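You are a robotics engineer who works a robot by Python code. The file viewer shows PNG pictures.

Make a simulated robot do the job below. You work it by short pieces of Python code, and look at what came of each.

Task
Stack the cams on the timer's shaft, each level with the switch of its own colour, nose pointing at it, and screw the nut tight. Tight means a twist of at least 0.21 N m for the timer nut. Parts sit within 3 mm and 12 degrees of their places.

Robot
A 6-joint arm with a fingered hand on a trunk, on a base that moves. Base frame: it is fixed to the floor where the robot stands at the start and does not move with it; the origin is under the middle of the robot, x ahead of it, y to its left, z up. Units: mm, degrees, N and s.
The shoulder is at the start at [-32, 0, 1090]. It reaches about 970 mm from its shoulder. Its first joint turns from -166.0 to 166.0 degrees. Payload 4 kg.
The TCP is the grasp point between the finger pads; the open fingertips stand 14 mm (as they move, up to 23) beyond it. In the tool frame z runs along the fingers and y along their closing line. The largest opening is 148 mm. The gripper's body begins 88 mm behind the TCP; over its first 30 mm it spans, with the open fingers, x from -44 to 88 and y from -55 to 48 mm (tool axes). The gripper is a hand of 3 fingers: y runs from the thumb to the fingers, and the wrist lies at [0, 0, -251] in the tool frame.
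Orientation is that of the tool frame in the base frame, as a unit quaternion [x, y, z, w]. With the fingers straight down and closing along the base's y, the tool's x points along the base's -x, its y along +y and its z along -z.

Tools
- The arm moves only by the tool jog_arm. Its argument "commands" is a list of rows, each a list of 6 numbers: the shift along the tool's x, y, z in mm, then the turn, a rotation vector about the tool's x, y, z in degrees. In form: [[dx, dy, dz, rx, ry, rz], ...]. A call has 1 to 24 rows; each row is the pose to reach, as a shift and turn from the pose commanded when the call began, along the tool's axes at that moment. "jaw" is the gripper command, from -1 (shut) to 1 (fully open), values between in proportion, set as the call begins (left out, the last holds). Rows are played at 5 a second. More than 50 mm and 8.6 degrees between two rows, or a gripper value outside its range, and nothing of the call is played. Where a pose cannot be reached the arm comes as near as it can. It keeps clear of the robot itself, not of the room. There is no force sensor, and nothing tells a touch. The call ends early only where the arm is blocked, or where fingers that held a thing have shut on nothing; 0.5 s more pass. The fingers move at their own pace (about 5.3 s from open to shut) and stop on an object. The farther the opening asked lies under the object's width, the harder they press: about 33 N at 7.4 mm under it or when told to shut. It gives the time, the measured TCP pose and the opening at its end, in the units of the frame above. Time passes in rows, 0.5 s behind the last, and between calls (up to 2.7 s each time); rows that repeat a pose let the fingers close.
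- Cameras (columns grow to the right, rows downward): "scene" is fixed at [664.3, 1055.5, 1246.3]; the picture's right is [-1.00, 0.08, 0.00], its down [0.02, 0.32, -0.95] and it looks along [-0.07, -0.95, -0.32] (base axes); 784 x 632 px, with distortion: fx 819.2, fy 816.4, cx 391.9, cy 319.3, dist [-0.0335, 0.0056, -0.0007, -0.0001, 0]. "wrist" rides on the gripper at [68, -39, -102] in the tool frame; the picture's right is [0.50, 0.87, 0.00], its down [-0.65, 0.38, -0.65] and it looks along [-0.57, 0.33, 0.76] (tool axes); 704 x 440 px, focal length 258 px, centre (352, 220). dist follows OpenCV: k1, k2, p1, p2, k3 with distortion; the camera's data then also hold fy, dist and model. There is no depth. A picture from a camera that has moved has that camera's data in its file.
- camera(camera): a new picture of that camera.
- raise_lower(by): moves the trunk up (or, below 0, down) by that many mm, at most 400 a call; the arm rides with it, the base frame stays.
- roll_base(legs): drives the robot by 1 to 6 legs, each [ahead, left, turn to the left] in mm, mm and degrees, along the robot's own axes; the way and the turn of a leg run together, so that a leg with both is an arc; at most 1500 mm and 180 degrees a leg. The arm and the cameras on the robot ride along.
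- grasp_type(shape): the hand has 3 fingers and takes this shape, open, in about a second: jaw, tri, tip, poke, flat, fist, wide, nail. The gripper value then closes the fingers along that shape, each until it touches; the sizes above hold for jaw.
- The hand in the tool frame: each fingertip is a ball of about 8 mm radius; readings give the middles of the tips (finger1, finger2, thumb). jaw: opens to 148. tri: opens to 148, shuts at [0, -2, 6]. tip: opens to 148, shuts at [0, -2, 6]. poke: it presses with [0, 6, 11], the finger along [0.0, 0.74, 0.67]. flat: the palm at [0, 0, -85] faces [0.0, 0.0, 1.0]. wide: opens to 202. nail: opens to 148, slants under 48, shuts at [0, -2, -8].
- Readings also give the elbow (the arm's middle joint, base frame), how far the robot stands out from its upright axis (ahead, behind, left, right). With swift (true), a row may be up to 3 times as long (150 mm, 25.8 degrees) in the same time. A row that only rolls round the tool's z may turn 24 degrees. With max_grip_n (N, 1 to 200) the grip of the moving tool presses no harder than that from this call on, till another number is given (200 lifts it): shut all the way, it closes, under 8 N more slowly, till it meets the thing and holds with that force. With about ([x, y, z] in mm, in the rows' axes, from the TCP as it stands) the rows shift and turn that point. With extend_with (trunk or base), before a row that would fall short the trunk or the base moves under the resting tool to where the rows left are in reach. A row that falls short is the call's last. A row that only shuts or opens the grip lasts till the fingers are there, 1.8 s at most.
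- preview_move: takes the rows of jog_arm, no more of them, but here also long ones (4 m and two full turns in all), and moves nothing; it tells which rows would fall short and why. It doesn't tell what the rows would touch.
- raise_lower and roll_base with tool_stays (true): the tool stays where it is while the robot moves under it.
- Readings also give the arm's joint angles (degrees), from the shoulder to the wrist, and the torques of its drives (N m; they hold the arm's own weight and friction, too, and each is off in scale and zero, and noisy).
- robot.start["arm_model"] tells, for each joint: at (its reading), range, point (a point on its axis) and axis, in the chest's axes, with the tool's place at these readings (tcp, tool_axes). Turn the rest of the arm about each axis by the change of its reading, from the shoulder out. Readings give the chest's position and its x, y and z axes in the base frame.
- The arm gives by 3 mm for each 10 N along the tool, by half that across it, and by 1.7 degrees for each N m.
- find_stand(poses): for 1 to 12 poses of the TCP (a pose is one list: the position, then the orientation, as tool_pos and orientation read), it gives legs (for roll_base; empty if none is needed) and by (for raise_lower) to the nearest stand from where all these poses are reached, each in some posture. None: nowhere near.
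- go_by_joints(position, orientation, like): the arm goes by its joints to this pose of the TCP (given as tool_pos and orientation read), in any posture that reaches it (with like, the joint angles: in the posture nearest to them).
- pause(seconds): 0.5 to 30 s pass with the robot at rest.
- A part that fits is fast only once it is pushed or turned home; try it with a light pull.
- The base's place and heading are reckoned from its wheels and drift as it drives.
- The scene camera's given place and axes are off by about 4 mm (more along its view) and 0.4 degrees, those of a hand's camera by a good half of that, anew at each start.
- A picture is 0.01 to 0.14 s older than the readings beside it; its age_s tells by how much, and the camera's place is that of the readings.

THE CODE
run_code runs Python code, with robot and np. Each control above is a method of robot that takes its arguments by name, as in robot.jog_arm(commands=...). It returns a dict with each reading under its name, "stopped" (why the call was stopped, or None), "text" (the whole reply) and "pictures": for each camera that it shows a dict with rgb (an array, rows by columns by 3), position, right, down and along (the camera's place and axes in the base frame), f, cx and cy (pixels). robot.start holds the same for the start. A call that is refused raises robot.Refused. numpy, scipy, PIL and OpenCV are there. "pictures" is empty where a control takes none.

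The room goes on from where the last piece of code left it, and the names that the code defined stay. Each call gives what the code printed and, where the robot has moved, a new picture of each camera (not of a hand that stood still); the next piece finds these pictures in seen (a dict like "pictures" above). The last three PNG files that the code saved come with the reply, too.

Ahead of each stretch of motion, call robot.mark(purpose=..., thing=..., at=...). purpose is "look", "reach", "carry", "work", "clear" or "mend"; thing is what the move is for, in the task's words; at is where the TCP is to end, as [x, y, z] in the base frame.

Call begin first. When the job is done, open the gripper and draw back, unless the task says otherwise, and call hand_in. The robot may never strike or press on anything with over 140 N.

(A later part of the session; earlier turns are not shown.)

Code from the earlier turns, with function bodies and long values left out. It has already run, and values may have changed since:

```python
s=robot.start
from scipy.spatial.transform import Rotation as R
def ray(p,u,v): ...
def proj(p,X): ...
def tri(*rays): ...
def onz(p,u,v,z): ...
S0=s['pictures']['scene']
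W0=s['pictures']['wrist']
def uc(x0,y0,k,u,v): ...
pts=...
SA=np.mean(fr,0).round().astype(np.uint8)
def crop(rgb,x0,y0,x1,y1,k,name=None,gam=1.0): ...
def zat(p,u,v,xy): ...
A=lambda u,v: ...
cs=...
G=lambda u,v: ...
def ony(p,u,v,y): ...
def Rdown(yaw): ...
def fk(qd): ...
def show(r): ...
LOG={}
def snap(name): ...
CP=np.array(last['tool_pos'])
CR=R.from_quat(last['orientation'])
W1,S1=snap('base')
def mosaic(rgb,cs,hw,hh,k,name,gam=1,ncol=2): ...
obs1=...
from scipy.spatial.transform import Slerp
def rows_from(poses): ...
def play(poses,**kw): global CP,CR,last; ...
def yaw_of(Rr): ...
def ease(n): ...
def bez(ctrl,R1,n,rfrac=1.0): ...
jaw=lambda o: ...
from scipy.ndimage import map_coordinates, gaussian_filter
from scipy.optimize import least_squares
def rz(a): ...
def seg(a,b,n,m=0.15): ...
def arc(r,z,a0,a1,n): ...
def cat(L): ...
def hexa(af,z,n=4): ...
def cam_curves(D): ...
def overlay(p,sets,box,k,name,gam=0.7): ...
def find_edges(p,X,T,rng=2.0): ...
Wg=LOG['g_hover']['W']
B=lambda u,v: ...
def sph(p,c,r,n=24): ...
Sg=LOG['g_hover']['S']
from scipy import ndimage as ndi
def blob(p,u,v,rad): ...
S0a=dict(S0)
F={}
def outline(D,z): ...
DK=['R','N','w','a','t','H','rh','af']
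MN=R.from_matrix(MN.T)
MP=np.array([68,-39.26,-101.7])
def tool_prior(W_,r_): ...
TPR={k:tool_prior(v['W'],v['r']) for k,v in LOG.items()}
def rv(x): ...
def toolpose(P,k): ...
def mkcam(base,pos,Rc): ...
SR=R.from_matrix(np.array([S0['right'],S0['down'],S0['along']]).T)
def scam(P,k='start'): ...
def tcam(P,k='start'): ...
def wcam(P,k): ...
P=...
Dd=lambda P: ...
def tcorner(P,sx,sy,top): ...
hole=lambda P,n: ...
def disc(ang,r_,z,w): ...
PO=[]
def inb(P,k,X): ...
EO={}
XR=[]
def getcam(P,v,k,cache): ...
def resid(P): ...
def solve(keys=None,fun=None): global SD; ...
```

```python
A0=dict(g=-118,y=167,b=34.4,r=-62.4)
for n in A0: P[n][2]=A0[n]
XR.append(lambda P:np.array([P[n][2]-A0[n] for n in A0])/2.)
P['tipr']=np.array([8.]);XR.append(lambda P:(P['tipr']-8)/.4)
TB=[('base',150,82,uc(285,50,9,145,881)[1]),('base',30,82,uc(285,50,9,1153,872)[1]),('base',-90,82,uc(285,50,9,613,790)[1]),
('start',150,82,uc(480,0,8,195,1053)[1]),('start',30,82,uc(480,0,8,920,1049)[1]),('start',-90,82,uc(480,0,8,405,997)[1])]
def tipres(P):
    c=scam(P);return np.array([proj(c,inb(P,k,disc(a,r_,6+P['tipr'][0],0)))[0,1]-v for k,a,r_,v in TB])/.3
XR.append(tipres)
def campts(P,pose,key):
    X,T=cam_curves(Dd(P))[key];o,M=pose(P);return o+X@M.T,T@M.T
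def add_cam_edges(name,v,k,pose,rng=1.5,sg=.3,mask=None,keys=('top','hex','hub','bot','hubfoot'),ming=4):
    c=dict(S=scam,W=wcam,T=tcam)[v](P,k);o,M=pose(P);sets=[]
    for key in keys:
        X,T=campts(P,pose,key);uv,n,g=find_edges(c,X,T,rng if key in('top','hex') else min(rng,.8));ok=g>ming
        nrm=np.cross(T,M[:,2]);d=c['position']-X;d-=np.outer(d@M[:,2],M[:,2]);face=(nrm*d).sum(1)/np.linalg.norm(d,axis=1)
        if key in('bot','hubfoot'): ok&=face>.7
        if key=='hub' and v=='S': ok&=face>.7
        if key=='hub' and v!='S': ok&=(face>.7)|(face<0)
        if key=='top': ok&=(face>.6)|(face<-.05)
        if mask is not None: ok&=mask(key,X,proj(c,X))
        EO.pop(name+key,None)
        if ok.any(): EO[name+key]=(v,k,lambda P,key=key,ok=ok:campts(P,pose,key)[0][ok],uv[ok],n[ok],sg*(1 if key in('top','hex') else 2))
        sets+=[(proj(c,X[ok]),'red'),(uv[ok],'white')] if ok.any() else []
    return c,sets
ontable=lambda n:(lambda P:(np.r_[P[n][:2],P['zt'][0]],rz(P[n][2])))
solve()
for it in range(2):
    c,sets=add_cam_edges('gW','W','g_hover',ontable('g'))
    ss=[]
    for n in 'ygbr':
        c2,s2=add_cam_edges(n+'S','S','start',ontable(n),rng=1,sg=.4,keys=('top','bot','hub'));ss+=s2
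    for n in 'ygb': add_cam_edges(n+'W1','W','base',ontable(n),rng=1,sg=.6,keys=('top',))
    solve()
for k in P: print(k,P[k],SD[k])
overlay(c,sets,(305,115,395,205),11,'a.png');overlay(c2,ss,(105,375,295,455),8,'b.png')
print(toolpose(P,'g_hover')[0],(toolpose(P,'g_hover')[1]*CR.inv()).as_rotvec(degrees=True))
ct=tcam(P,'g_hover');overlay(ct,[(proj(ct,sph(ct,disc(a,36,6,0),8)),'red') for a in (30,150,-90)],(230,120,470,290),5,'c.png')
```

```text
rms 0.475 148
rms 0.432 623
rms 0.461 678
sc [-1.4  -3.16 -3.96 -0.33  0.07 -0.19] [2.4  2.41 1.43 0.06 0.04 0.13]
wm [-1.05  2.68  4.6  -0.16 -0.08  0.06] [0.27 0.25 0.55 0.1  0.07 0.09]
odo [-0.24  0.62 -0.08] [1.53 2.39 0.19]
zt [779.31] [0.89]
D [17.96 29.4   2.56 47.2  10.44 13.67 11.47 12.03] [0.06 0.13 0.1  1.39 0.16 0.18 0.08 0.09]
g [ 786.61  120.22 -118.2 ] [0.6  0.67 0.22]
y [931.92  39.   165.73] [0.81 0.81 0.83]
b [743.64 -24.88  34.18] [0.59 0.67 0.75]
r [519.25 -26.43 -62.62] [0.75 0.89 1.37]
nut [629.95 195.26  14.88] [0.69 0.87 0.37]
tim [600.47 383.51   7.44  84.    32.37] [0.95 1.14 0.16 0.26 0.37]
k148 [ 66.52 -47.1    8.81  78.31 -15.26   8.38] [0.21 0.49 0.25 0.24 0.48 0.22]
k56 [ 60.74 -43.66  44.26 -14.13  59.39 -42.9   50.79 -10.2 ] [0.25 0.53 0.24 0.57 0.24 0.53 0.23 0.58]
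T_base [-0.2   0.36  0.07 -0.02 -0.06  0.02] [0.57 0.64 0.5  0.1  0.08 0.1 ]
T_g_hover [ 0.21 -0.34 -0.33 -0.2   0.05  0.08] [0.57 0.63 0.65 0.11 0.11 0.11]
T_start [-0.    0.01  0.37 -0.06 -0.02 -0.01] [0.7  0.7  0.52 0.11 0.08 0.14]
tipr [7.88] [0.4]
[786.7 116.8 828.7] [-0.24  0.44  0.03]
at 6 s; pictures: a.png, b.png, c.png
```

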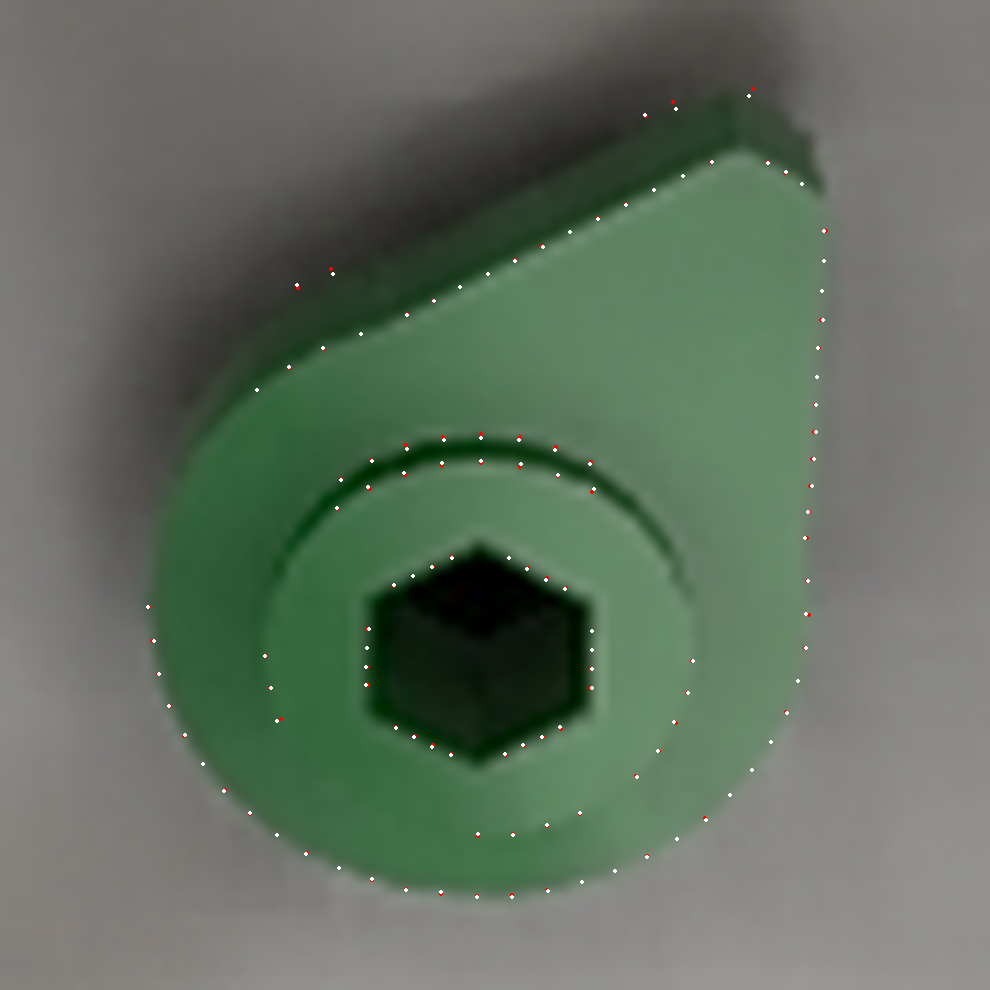

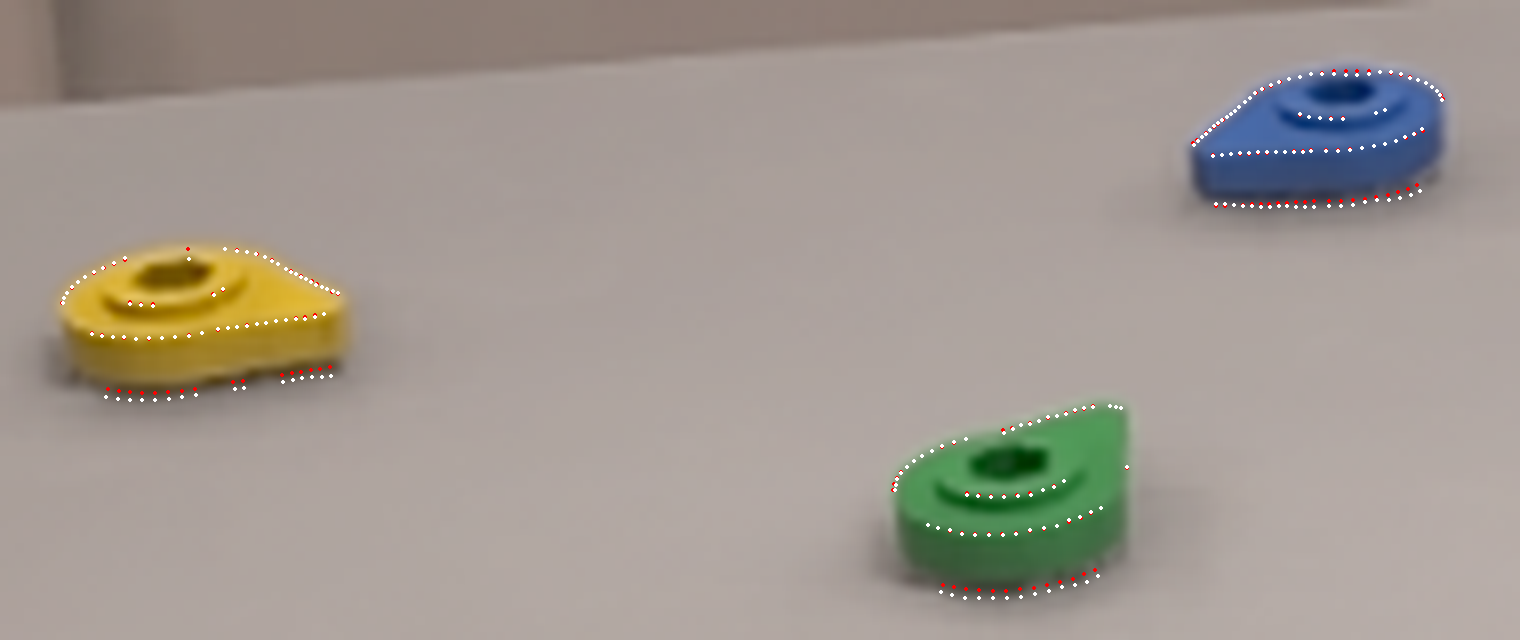

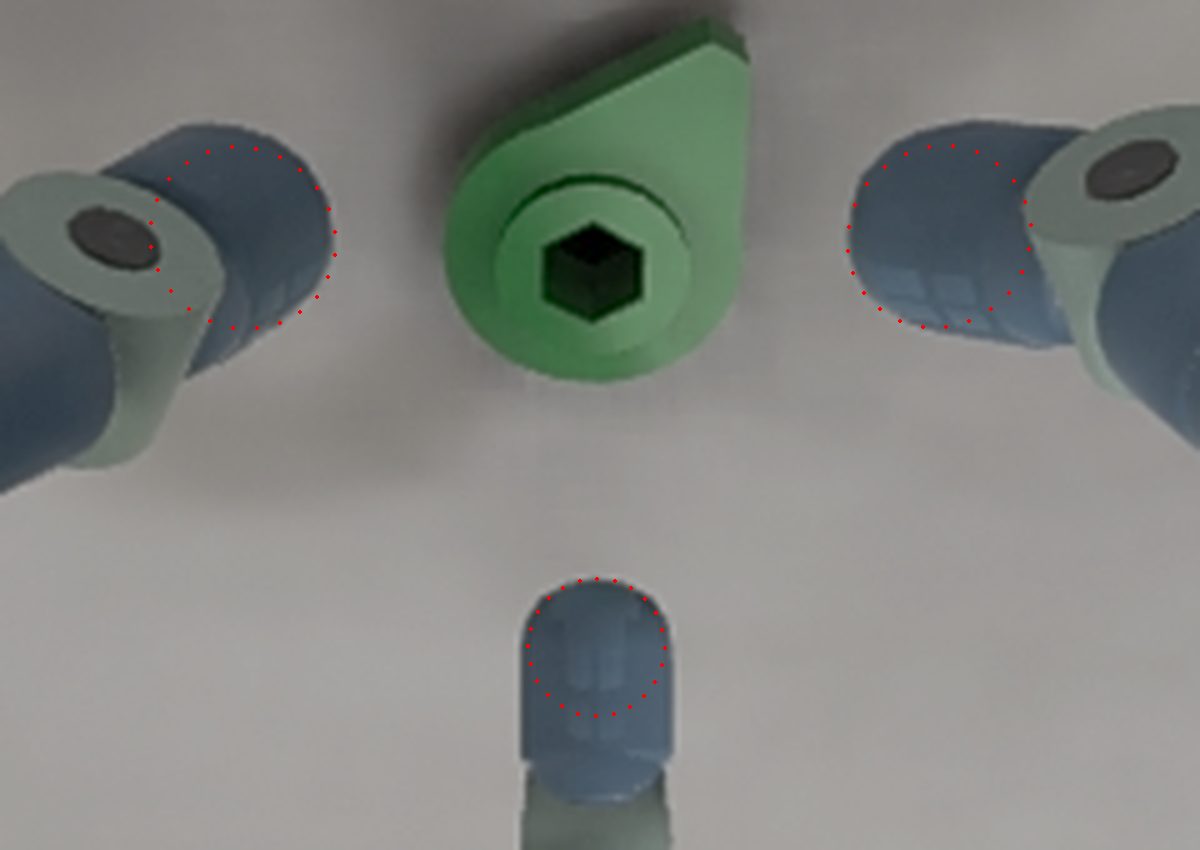

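```python
for n in 'ygbr': EO.pop(n+'Sbot',None)
solve();print(P['zt'],P['D'],P['g'])
TILT=rv([0.15,-0.4,0])
def line(p,R1,n,hold=0):
    o=bez([p],R1,n);return o+[o[-1]]*hold
robot.mark(purpose='reach',thing='green cam',at=[785,119,795.5])
r=play(bez([[785.1,119.3,815],[785.1,119.3,795.6]],TILT*Rdown(61.8),5),jaw=jaw(48))
def snap2(k):
    W,S=snap(k);TPR[k]=tool_prior(W,LOG[k]['r']);P['T_'+k]=np.zeros(6)
    print('est-cmd',TPR[k][0]-CP,'tilt',(TPR[k][1]*Rdown(yaw_of(CR)).inv()).as_rotvec(degrees=True));return W,S
W,S=snap2('g_down')
crop(W['rgb'],260,120,440,300,6,'a.png',0.7)
crop(S['rgb'],180,380,290,470,10,'b.png',0.7)
```

```text
rms 0.442 617
[780.6] [17.97 29.4   2.58 46.91  9.23 12.47 11.48 12.04] [ 786.47  120.44 -118.17]
t 7.1 pos [786.6, 118.7, 795.1] err [ 1.5 -0.6 -0.5] rot err [ 0.22  0.22 -0.05] open 48.2 
  tips [[28.3, 15.8, 4.8], [-28.3, 15.7, 5.8], [0.9, -32.5, 6.8]] 
  q [9.5, 38.0, 0.0, 100.6, 3.5, 32.3, -163.9] tau [1.62, -14.88, 0.06, -5.73, 0.01, -0.24, -0.05] chest [244.7, 202.0, 1094.3]
est-cmd [ 0.37  0.33 -0.87] tilt [ 0.32 -0.21  0.  ]
at 7 s; pictures: scene, wrist, a.png, b.png
```

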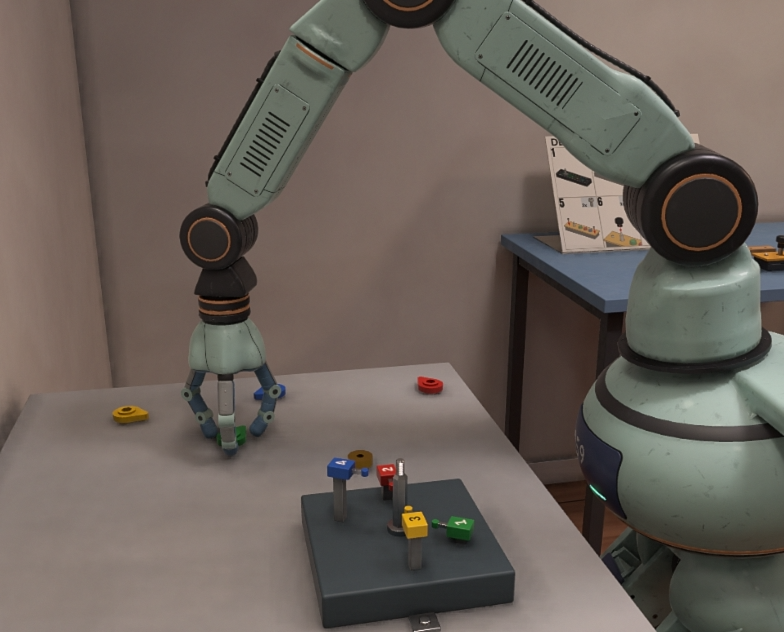

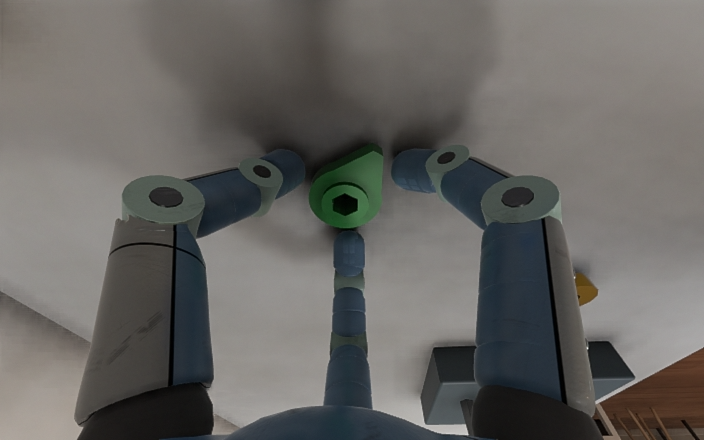

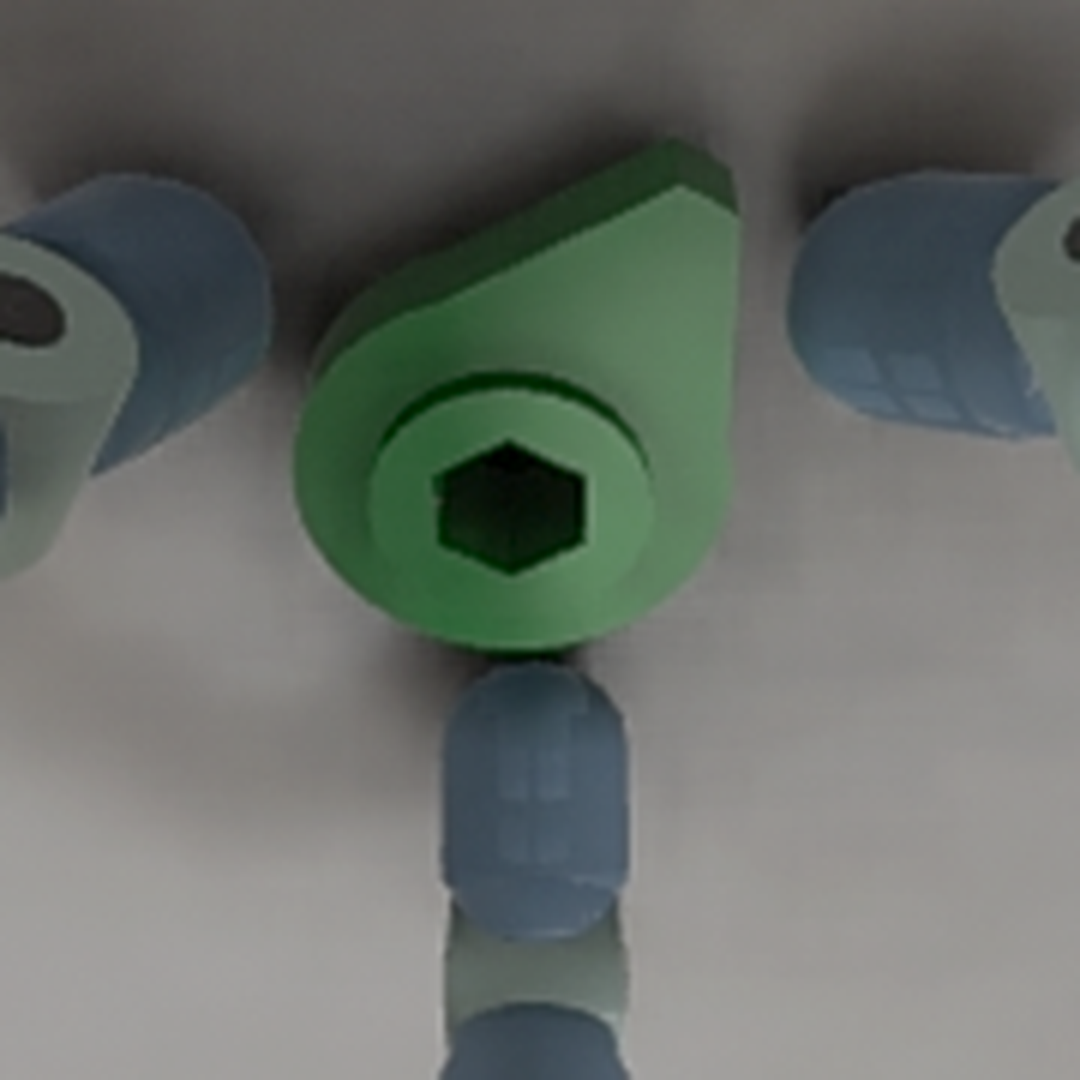

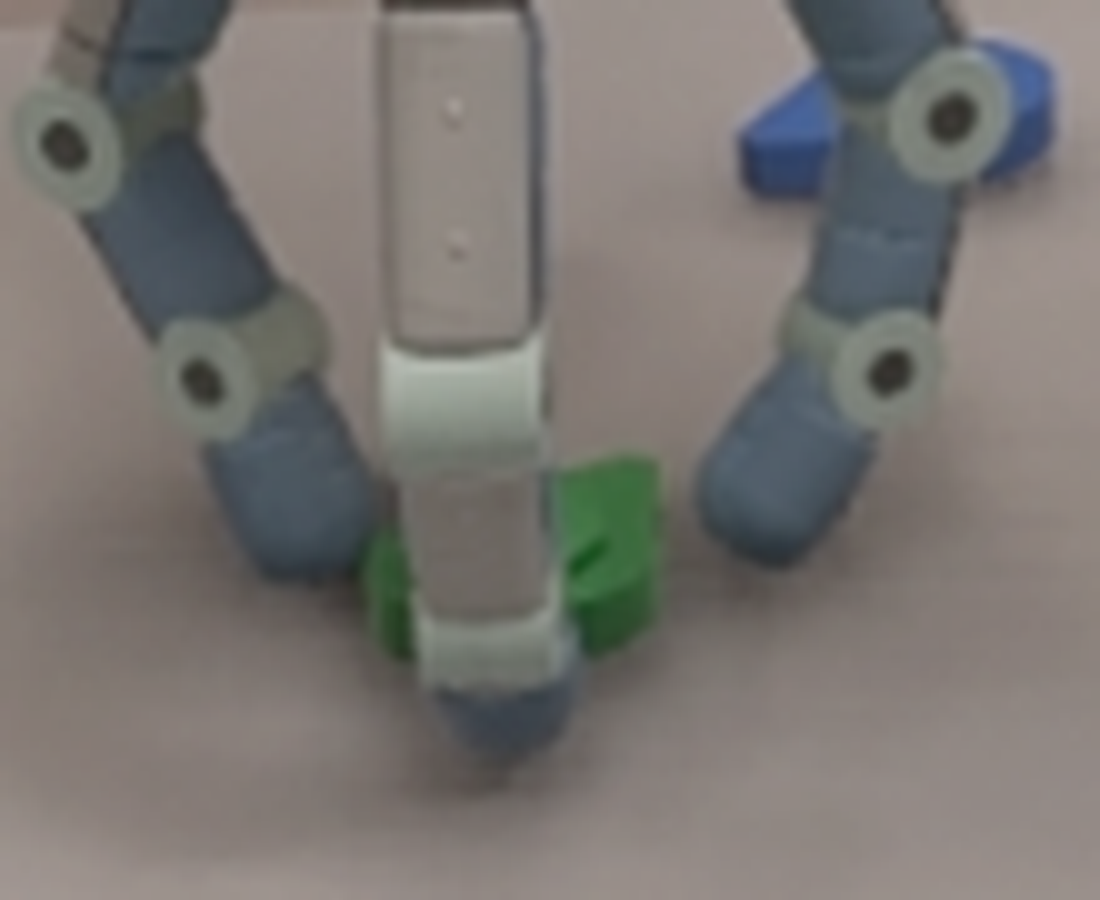

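```python
for rng in (2.5,1.5):
    c,sets=add_cam_edges('gW2','W','g_down',ontable('g'),rng=rng,mask=lambda key,X,uv:~((key=='top')&(uv[:,1]>224)))
    solve()
for k in ['wm','zt','D','g','T_g_down','T_g_hover']: print(k,P[k],SD[k])
p_,R_=toolpose(P,'g_down');print(p_-CP,(R_*Rdown(61.8).inv()).as_rotvec(degrees=True))
print('cam bottom in tool',R_.inv().apply(ontable('g')(P)[0]-p_))
overlay(c,sets,(295,130,400,240),10,'a.png')
```

```text
rms 0.463 726
rms 0.465 741
wm [-1.04  2.53  4.54 -0.24 -0.08  0.05] [0.25 0.24 0.52 0.1  0.07 0.09]
zt [781.35] [0.75]
D [18.   29.5   2.55 46.35  8.29 11.49 11.47 12.07] [0.05 0.1  0.06 0.88 0.18 0.19 0.06 0.06]
g [ 786.72  120.29 -118.19] [0.48 0.52 0.17]
T_g_down [-0.39  0.36  0.14 -0.11 -0.03  0.02] [0.46 0.49 0.51 0.15 0.13 0.13]
T_g_hover [ 0.4  -0.44 -0.47 -0.    0.1   0.02] [0.45 0.49 0.48 0.1  0.11 0.1 ]
[-0.02  0.69 -0.73] [ 0.2  -0.24  0.03]
cam bottom in tool [-0.97 -1.28 13.53]
at 7 s; pictures: a.png
```

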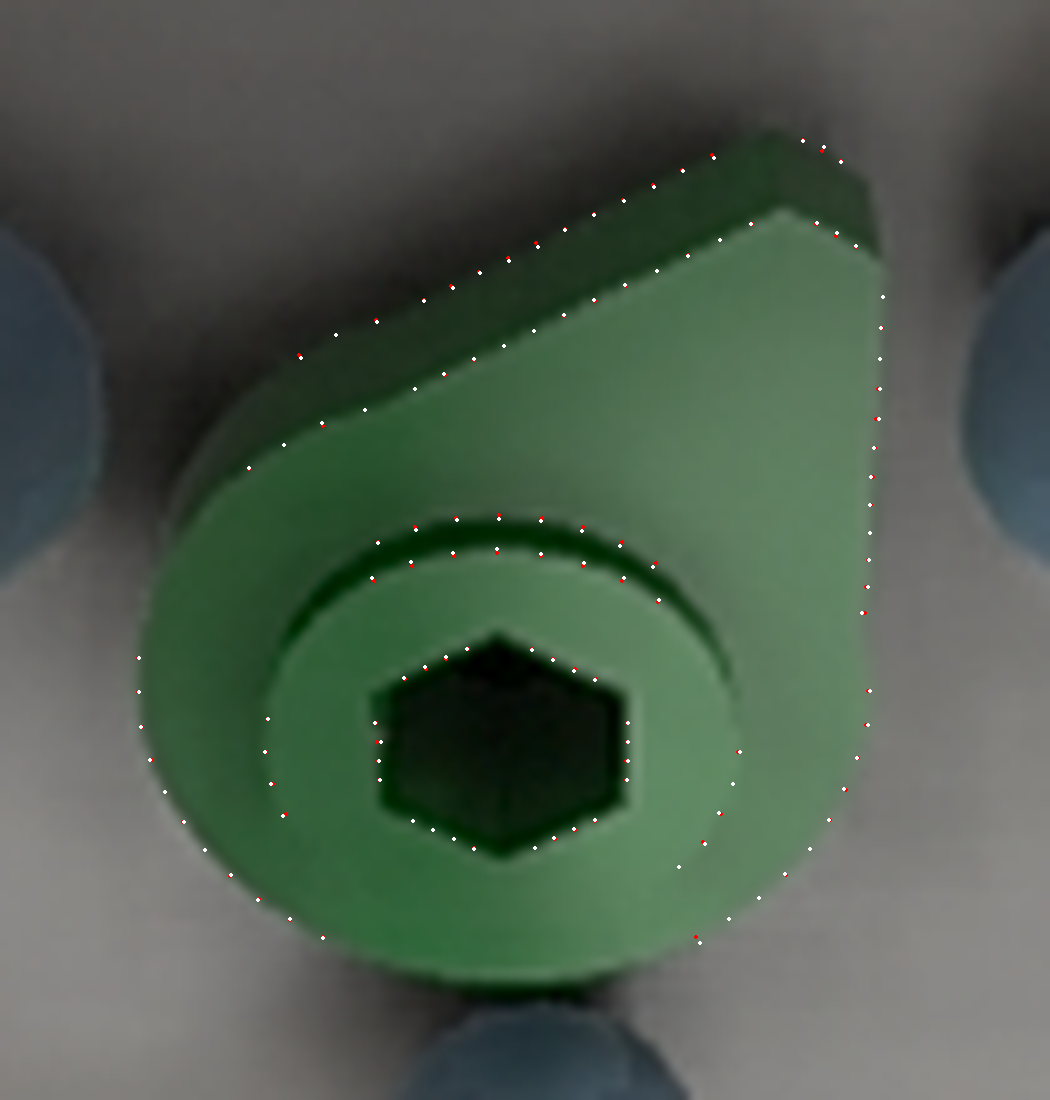

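```python
hold=lambda n:[(CP.copy(),CR)]*n
r=play(hold(2),jaw=-1,max_grip_n=12)
W,S=snap2('g_shut')
crop(W['rgb'],260,120,440,300,6,'a.png',0.7)
crop(S['rgb'],180,380,290,470,10,'b.png',0.7)
```

```text
t 8.4 pos [786.5, 118.6, 795.2] err [ 1.4 -0.7 -0.4] rot err [ 0.22  0.22 -0.05] open 34.4 
  tips [[21.1, 13.9, 5.3], [-20.1, 12.4, 4.5], [0.8, -23.6, 5.7]] 
  q [9.5, 38.0, 0.0, 100.6, 3.6, 32.3, -163.9] tau [1.31, -14.6, 0.11, -6.24, -0.02, -0.19, -0.09] chest [244.8, 202.0, 1094.3]
est-cmd [ 0.36  0.38 -0.8 ] tilt [ 0.32 -0.21 -0.01]
at 8 s; pictures: scene, wrist, a.png, b.png
```

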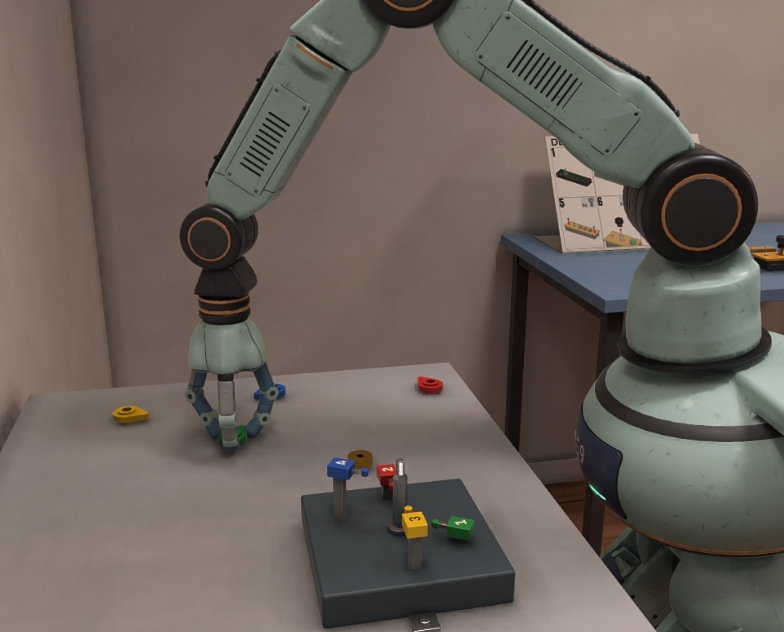

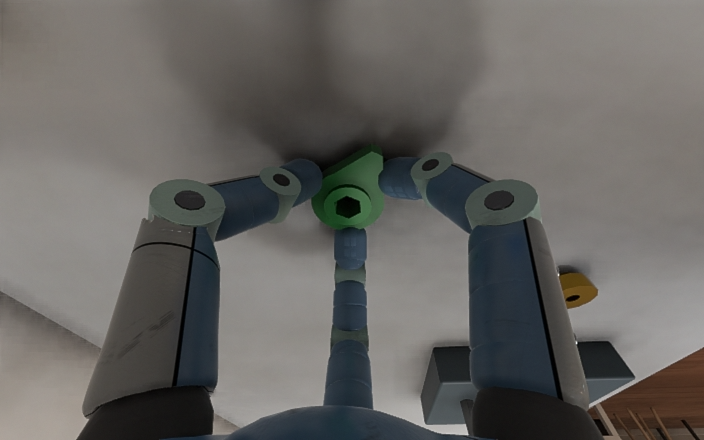

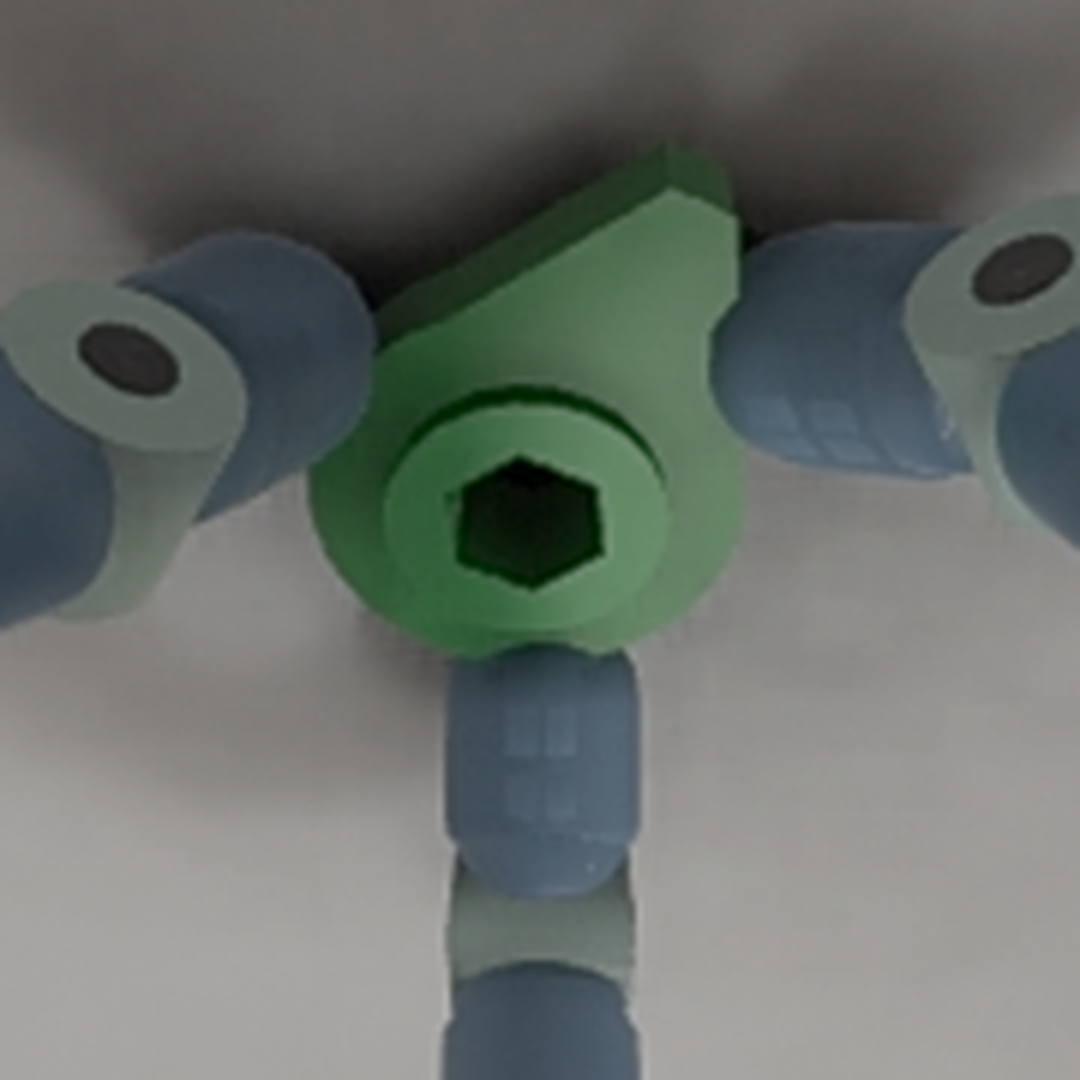

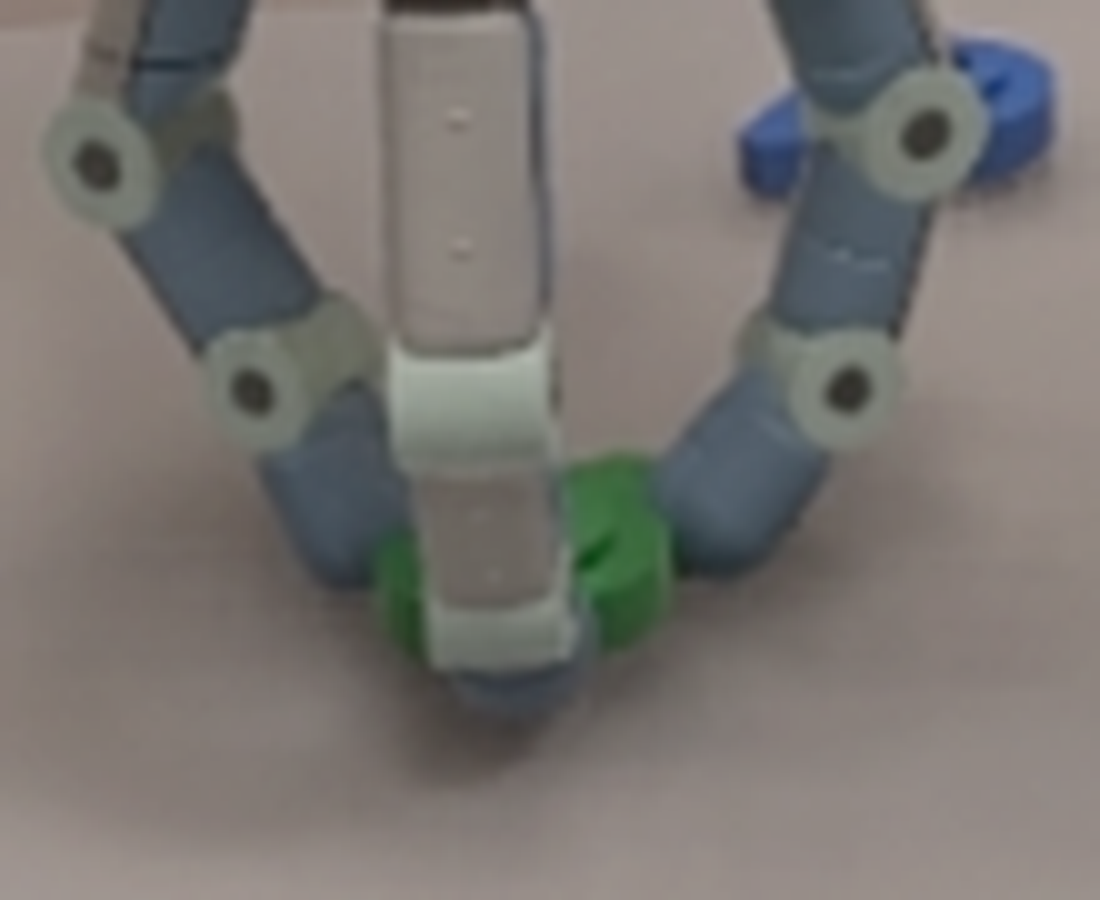

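```python
FL=np.diag([-1.,1,-1])  # tool axes of a level frame at yaw 0
def inhand(key): return lambda P:(P[key][:3],FL@rv([P[key][3],P[key][4],0]).as_matrix()@rz(P[key][5]))
def inhand_b(key,k):
    def f(P):
        o,M=inhand(key)(P);p,Rr=toolpose(P,k);return p+Rr.apply(o),Rr.as_matrix()@M
    return f
def finger_pts(k):
    out=[]
    for t,a in zip(LOG[k]['r']['fingertips'],(30,150,-90)):
        t=np.array(t);e=rz(a)[:,0];d1=t+e*(14.5 if a!=-90 else 10)+[0,0,-16.5 if a!=-90 else -19.5];d2=t+e*29+[0,0,-47]
        out+=list(np.linspace(t,d1,6))+list(np.linspace(d1,d2,8))
    return np.array(out)
def fmask(k,v):
    def m(key,X,uv):
        c=tcam(P,k)['position'] if v=='T' else (scam(P,k) if v=='S' else wcam(P,k))['position'];Fp=finger_pts(k) if v=='T' else inb(P,k,finger_pts(k))
        d=c-X;d/=np.linalg.norm(d,axis=1)[:,None];w=Fp[None]-X[:,None];t=np.clip((w*d[:,None]).sum(2),0,None)
        return np.linalg.norm(w-t[...,None]*d[:,None],axis=2).min(1)>10.5
    return m
def eres(names):
    def f(P):
        ca={};return np.concatenate([((proj(getcam(P,v,k,ca),fn(P))-uv)*n).sum(1)/sg for nm,(v,k,fn,uv,n,sg) in EO.items() if nm.startswith(names)])
    return f
def fit_inhand(k,init,scene=False,key=None):
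    key=key or 'h_'+k;P[key]=np.array(init,float)
    for rng in (4,3,2,1.5):
        c,sets=add_cam_edges(key+'T','T',k,inhand(key),rng=rng,mask=fmask(k,'T'),keys=('top','hex') if rng>2 else ('top','hex','hub','bot','hubfoot'))
        solve([key],lambda Q:np.r_[eres((key+'T',))(Q),Q[key][3:5]/(1 if rng>2 else 4)])
    print(key,P[key],SD[key]);overlay(c,sets,(295,130,410,250),9,'a.png')
fit_inhand('g_shut',[-1,0,13,0,0,-176])
Sc=scam(P);C2=P['tim'][:2];print(P['tim'],P['zt'])
print('shaft tip',zat(Sc,*A(642,115),C2),'hex top',zat(Sc,*A(642,250),C2),'collar top',zat(Sc,*A(637,640),C2))
```

```text
rms 1.033 66
rms 0.909 66
rms 0.749 114
rms 0.75 114
h_g_shut [  -1.32    0.42   12.79    0.72   -0.78 -176.12] [0.17 0.1  0.19 0.27 0.32 0.17]
[600.59 384.2    7.44  84.14  31.12] [781.35]
shaft tip [600.73 384.19 888.  ] hex top [600.64 384.2  870.54] collar top [600.98 384.16 818.52]
at 8 s; pictures: a.png
```

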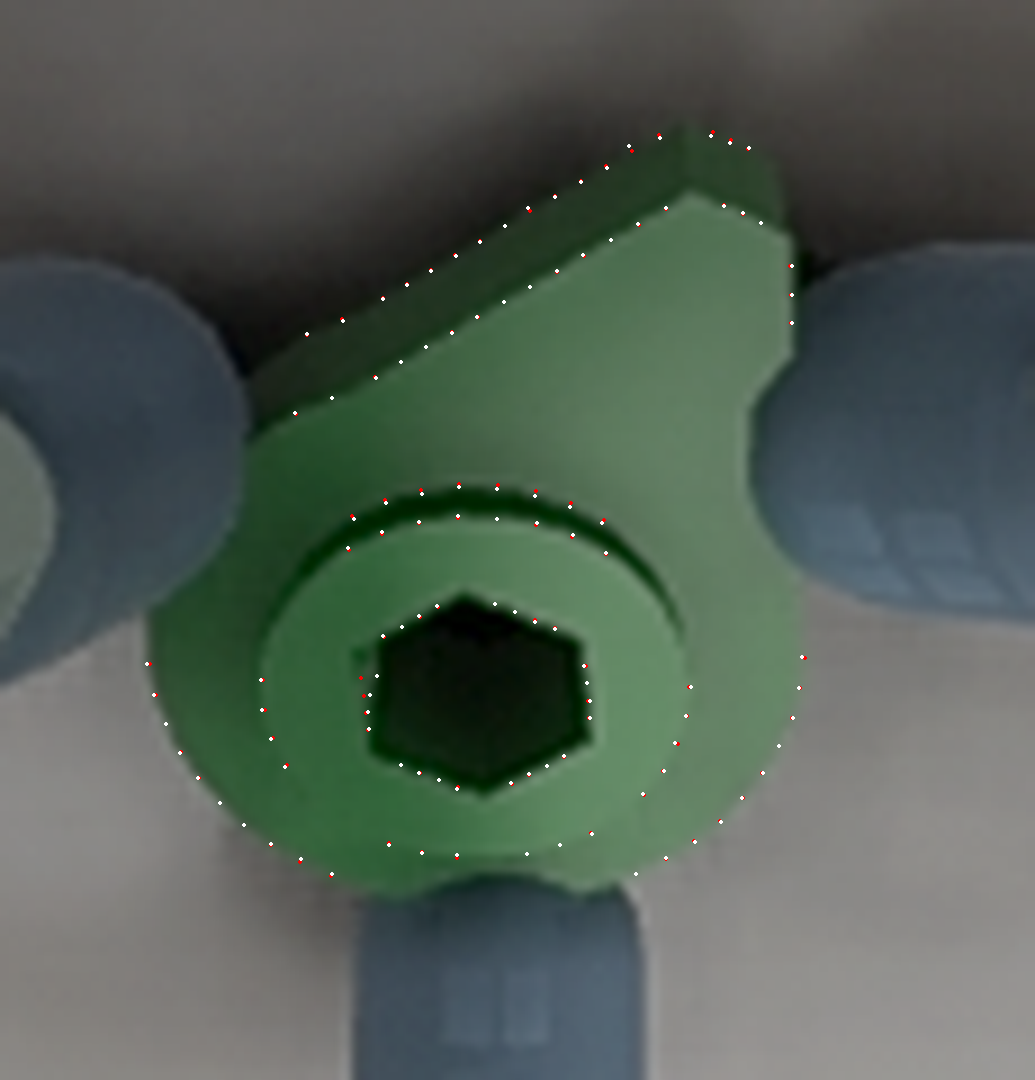

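```python
Rt=TILT*Rdown(-26.4);tgt=np.array([600.6,384.2,902])-Rt.apply(P['h_g_shut'][:3])+[0,-.5,.8]
robot.mark(purpose='carry',thing='green cam',at=tgt.round(1).tolist())
def bez2(ctrl,R1,n,r0=0.1,r1=0.95):
    o=bez(ctrl,R1,n);sl=Slerp([0,1],R.concatenate([CR,R1]))
    return [(p,sl(np.clip(((i+1)/n-r0)/(r1-r0),0,1))) for i,(p,_) in enumerate(o)]
def lift_then(dz,fn):
    global CP
    p0=CP.copy();pre=[(p0+[0,0,d],CR) for d in dz];CP=pre[-1][0]
    try: o=fn()
    finally: CP=p0
    return pre+o
path=lift_then([6,16],lambda:bez2([[785,119,920],[690,260,945],tgt+[0,0,40],tgt],Rt,15,0.05))
print(np.array([p for p,_ in path]))
r=play(path)
W,S=snap2('g_over')
crop(W['rgb'],230,70,470,290,5,'b.png',0.6)
crop(S['rgb'],320,390,480,560,7,'c.png',0.7)
fit_inhand('g_over',P['h_g_shut'])
```

```text
[[785.1  119.3  801.6 ]
 [785.1  119.3  811.6 ]
 [784.32 120.39 826.97]
 [780.95 125.3  845.96]
 [773.73 135.84 865.9 ]
 [762.63 152.01 884.18]
 [748.52 172.49 899.6 ]
 [732.36 195.83 912.08]
 [714.94 220.88 921.9 ]
 [696.88 246.72 929.37]
 [678.7  272.58 934.69]
 [660.9  297.77 938.01]
 [643.96 321.62 939.33]
 [628.34 343.46 938.54]
 [614.62 362.54 935.22]
 [603.75 377.56 928.14]
 [599.14 383.88 915.58]]
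t 12.2 pos [599.0, 385.7, 914.8] err [-0.14  1.82 -0.78] rot err [-0.2   0.18 -0.09] open 34.2 
  tips [[21.0, 12.7, 4.9], [-21.7, 12.1, 4.9], [-0.4, -23.3, 5.6]] 
  q [-30.7, 10.0, 0.0, 128.9, -8.9, 33.3, -25.4] tau [-0.06, -9.43, -0.16, -6.1, 0.03, -0.17, -0.07] chest [244.9, 202.1, 1094.3]
est-cmd [ 0.03  2.12 -0.73] tilt [-0.07 -0.3  -0.07]
rms 2.366 62
rms 2.404 63
rms 1.339 107
rms 0.958 105
h_g_over [  -1.36   -0.02   12.8     0.36   -0.6  -176.93] [0.19 0.11 0.23 0.3  0.35 0.22]
at 12 s; pictures: scene, wrist, b.png, c.png, a.png
```

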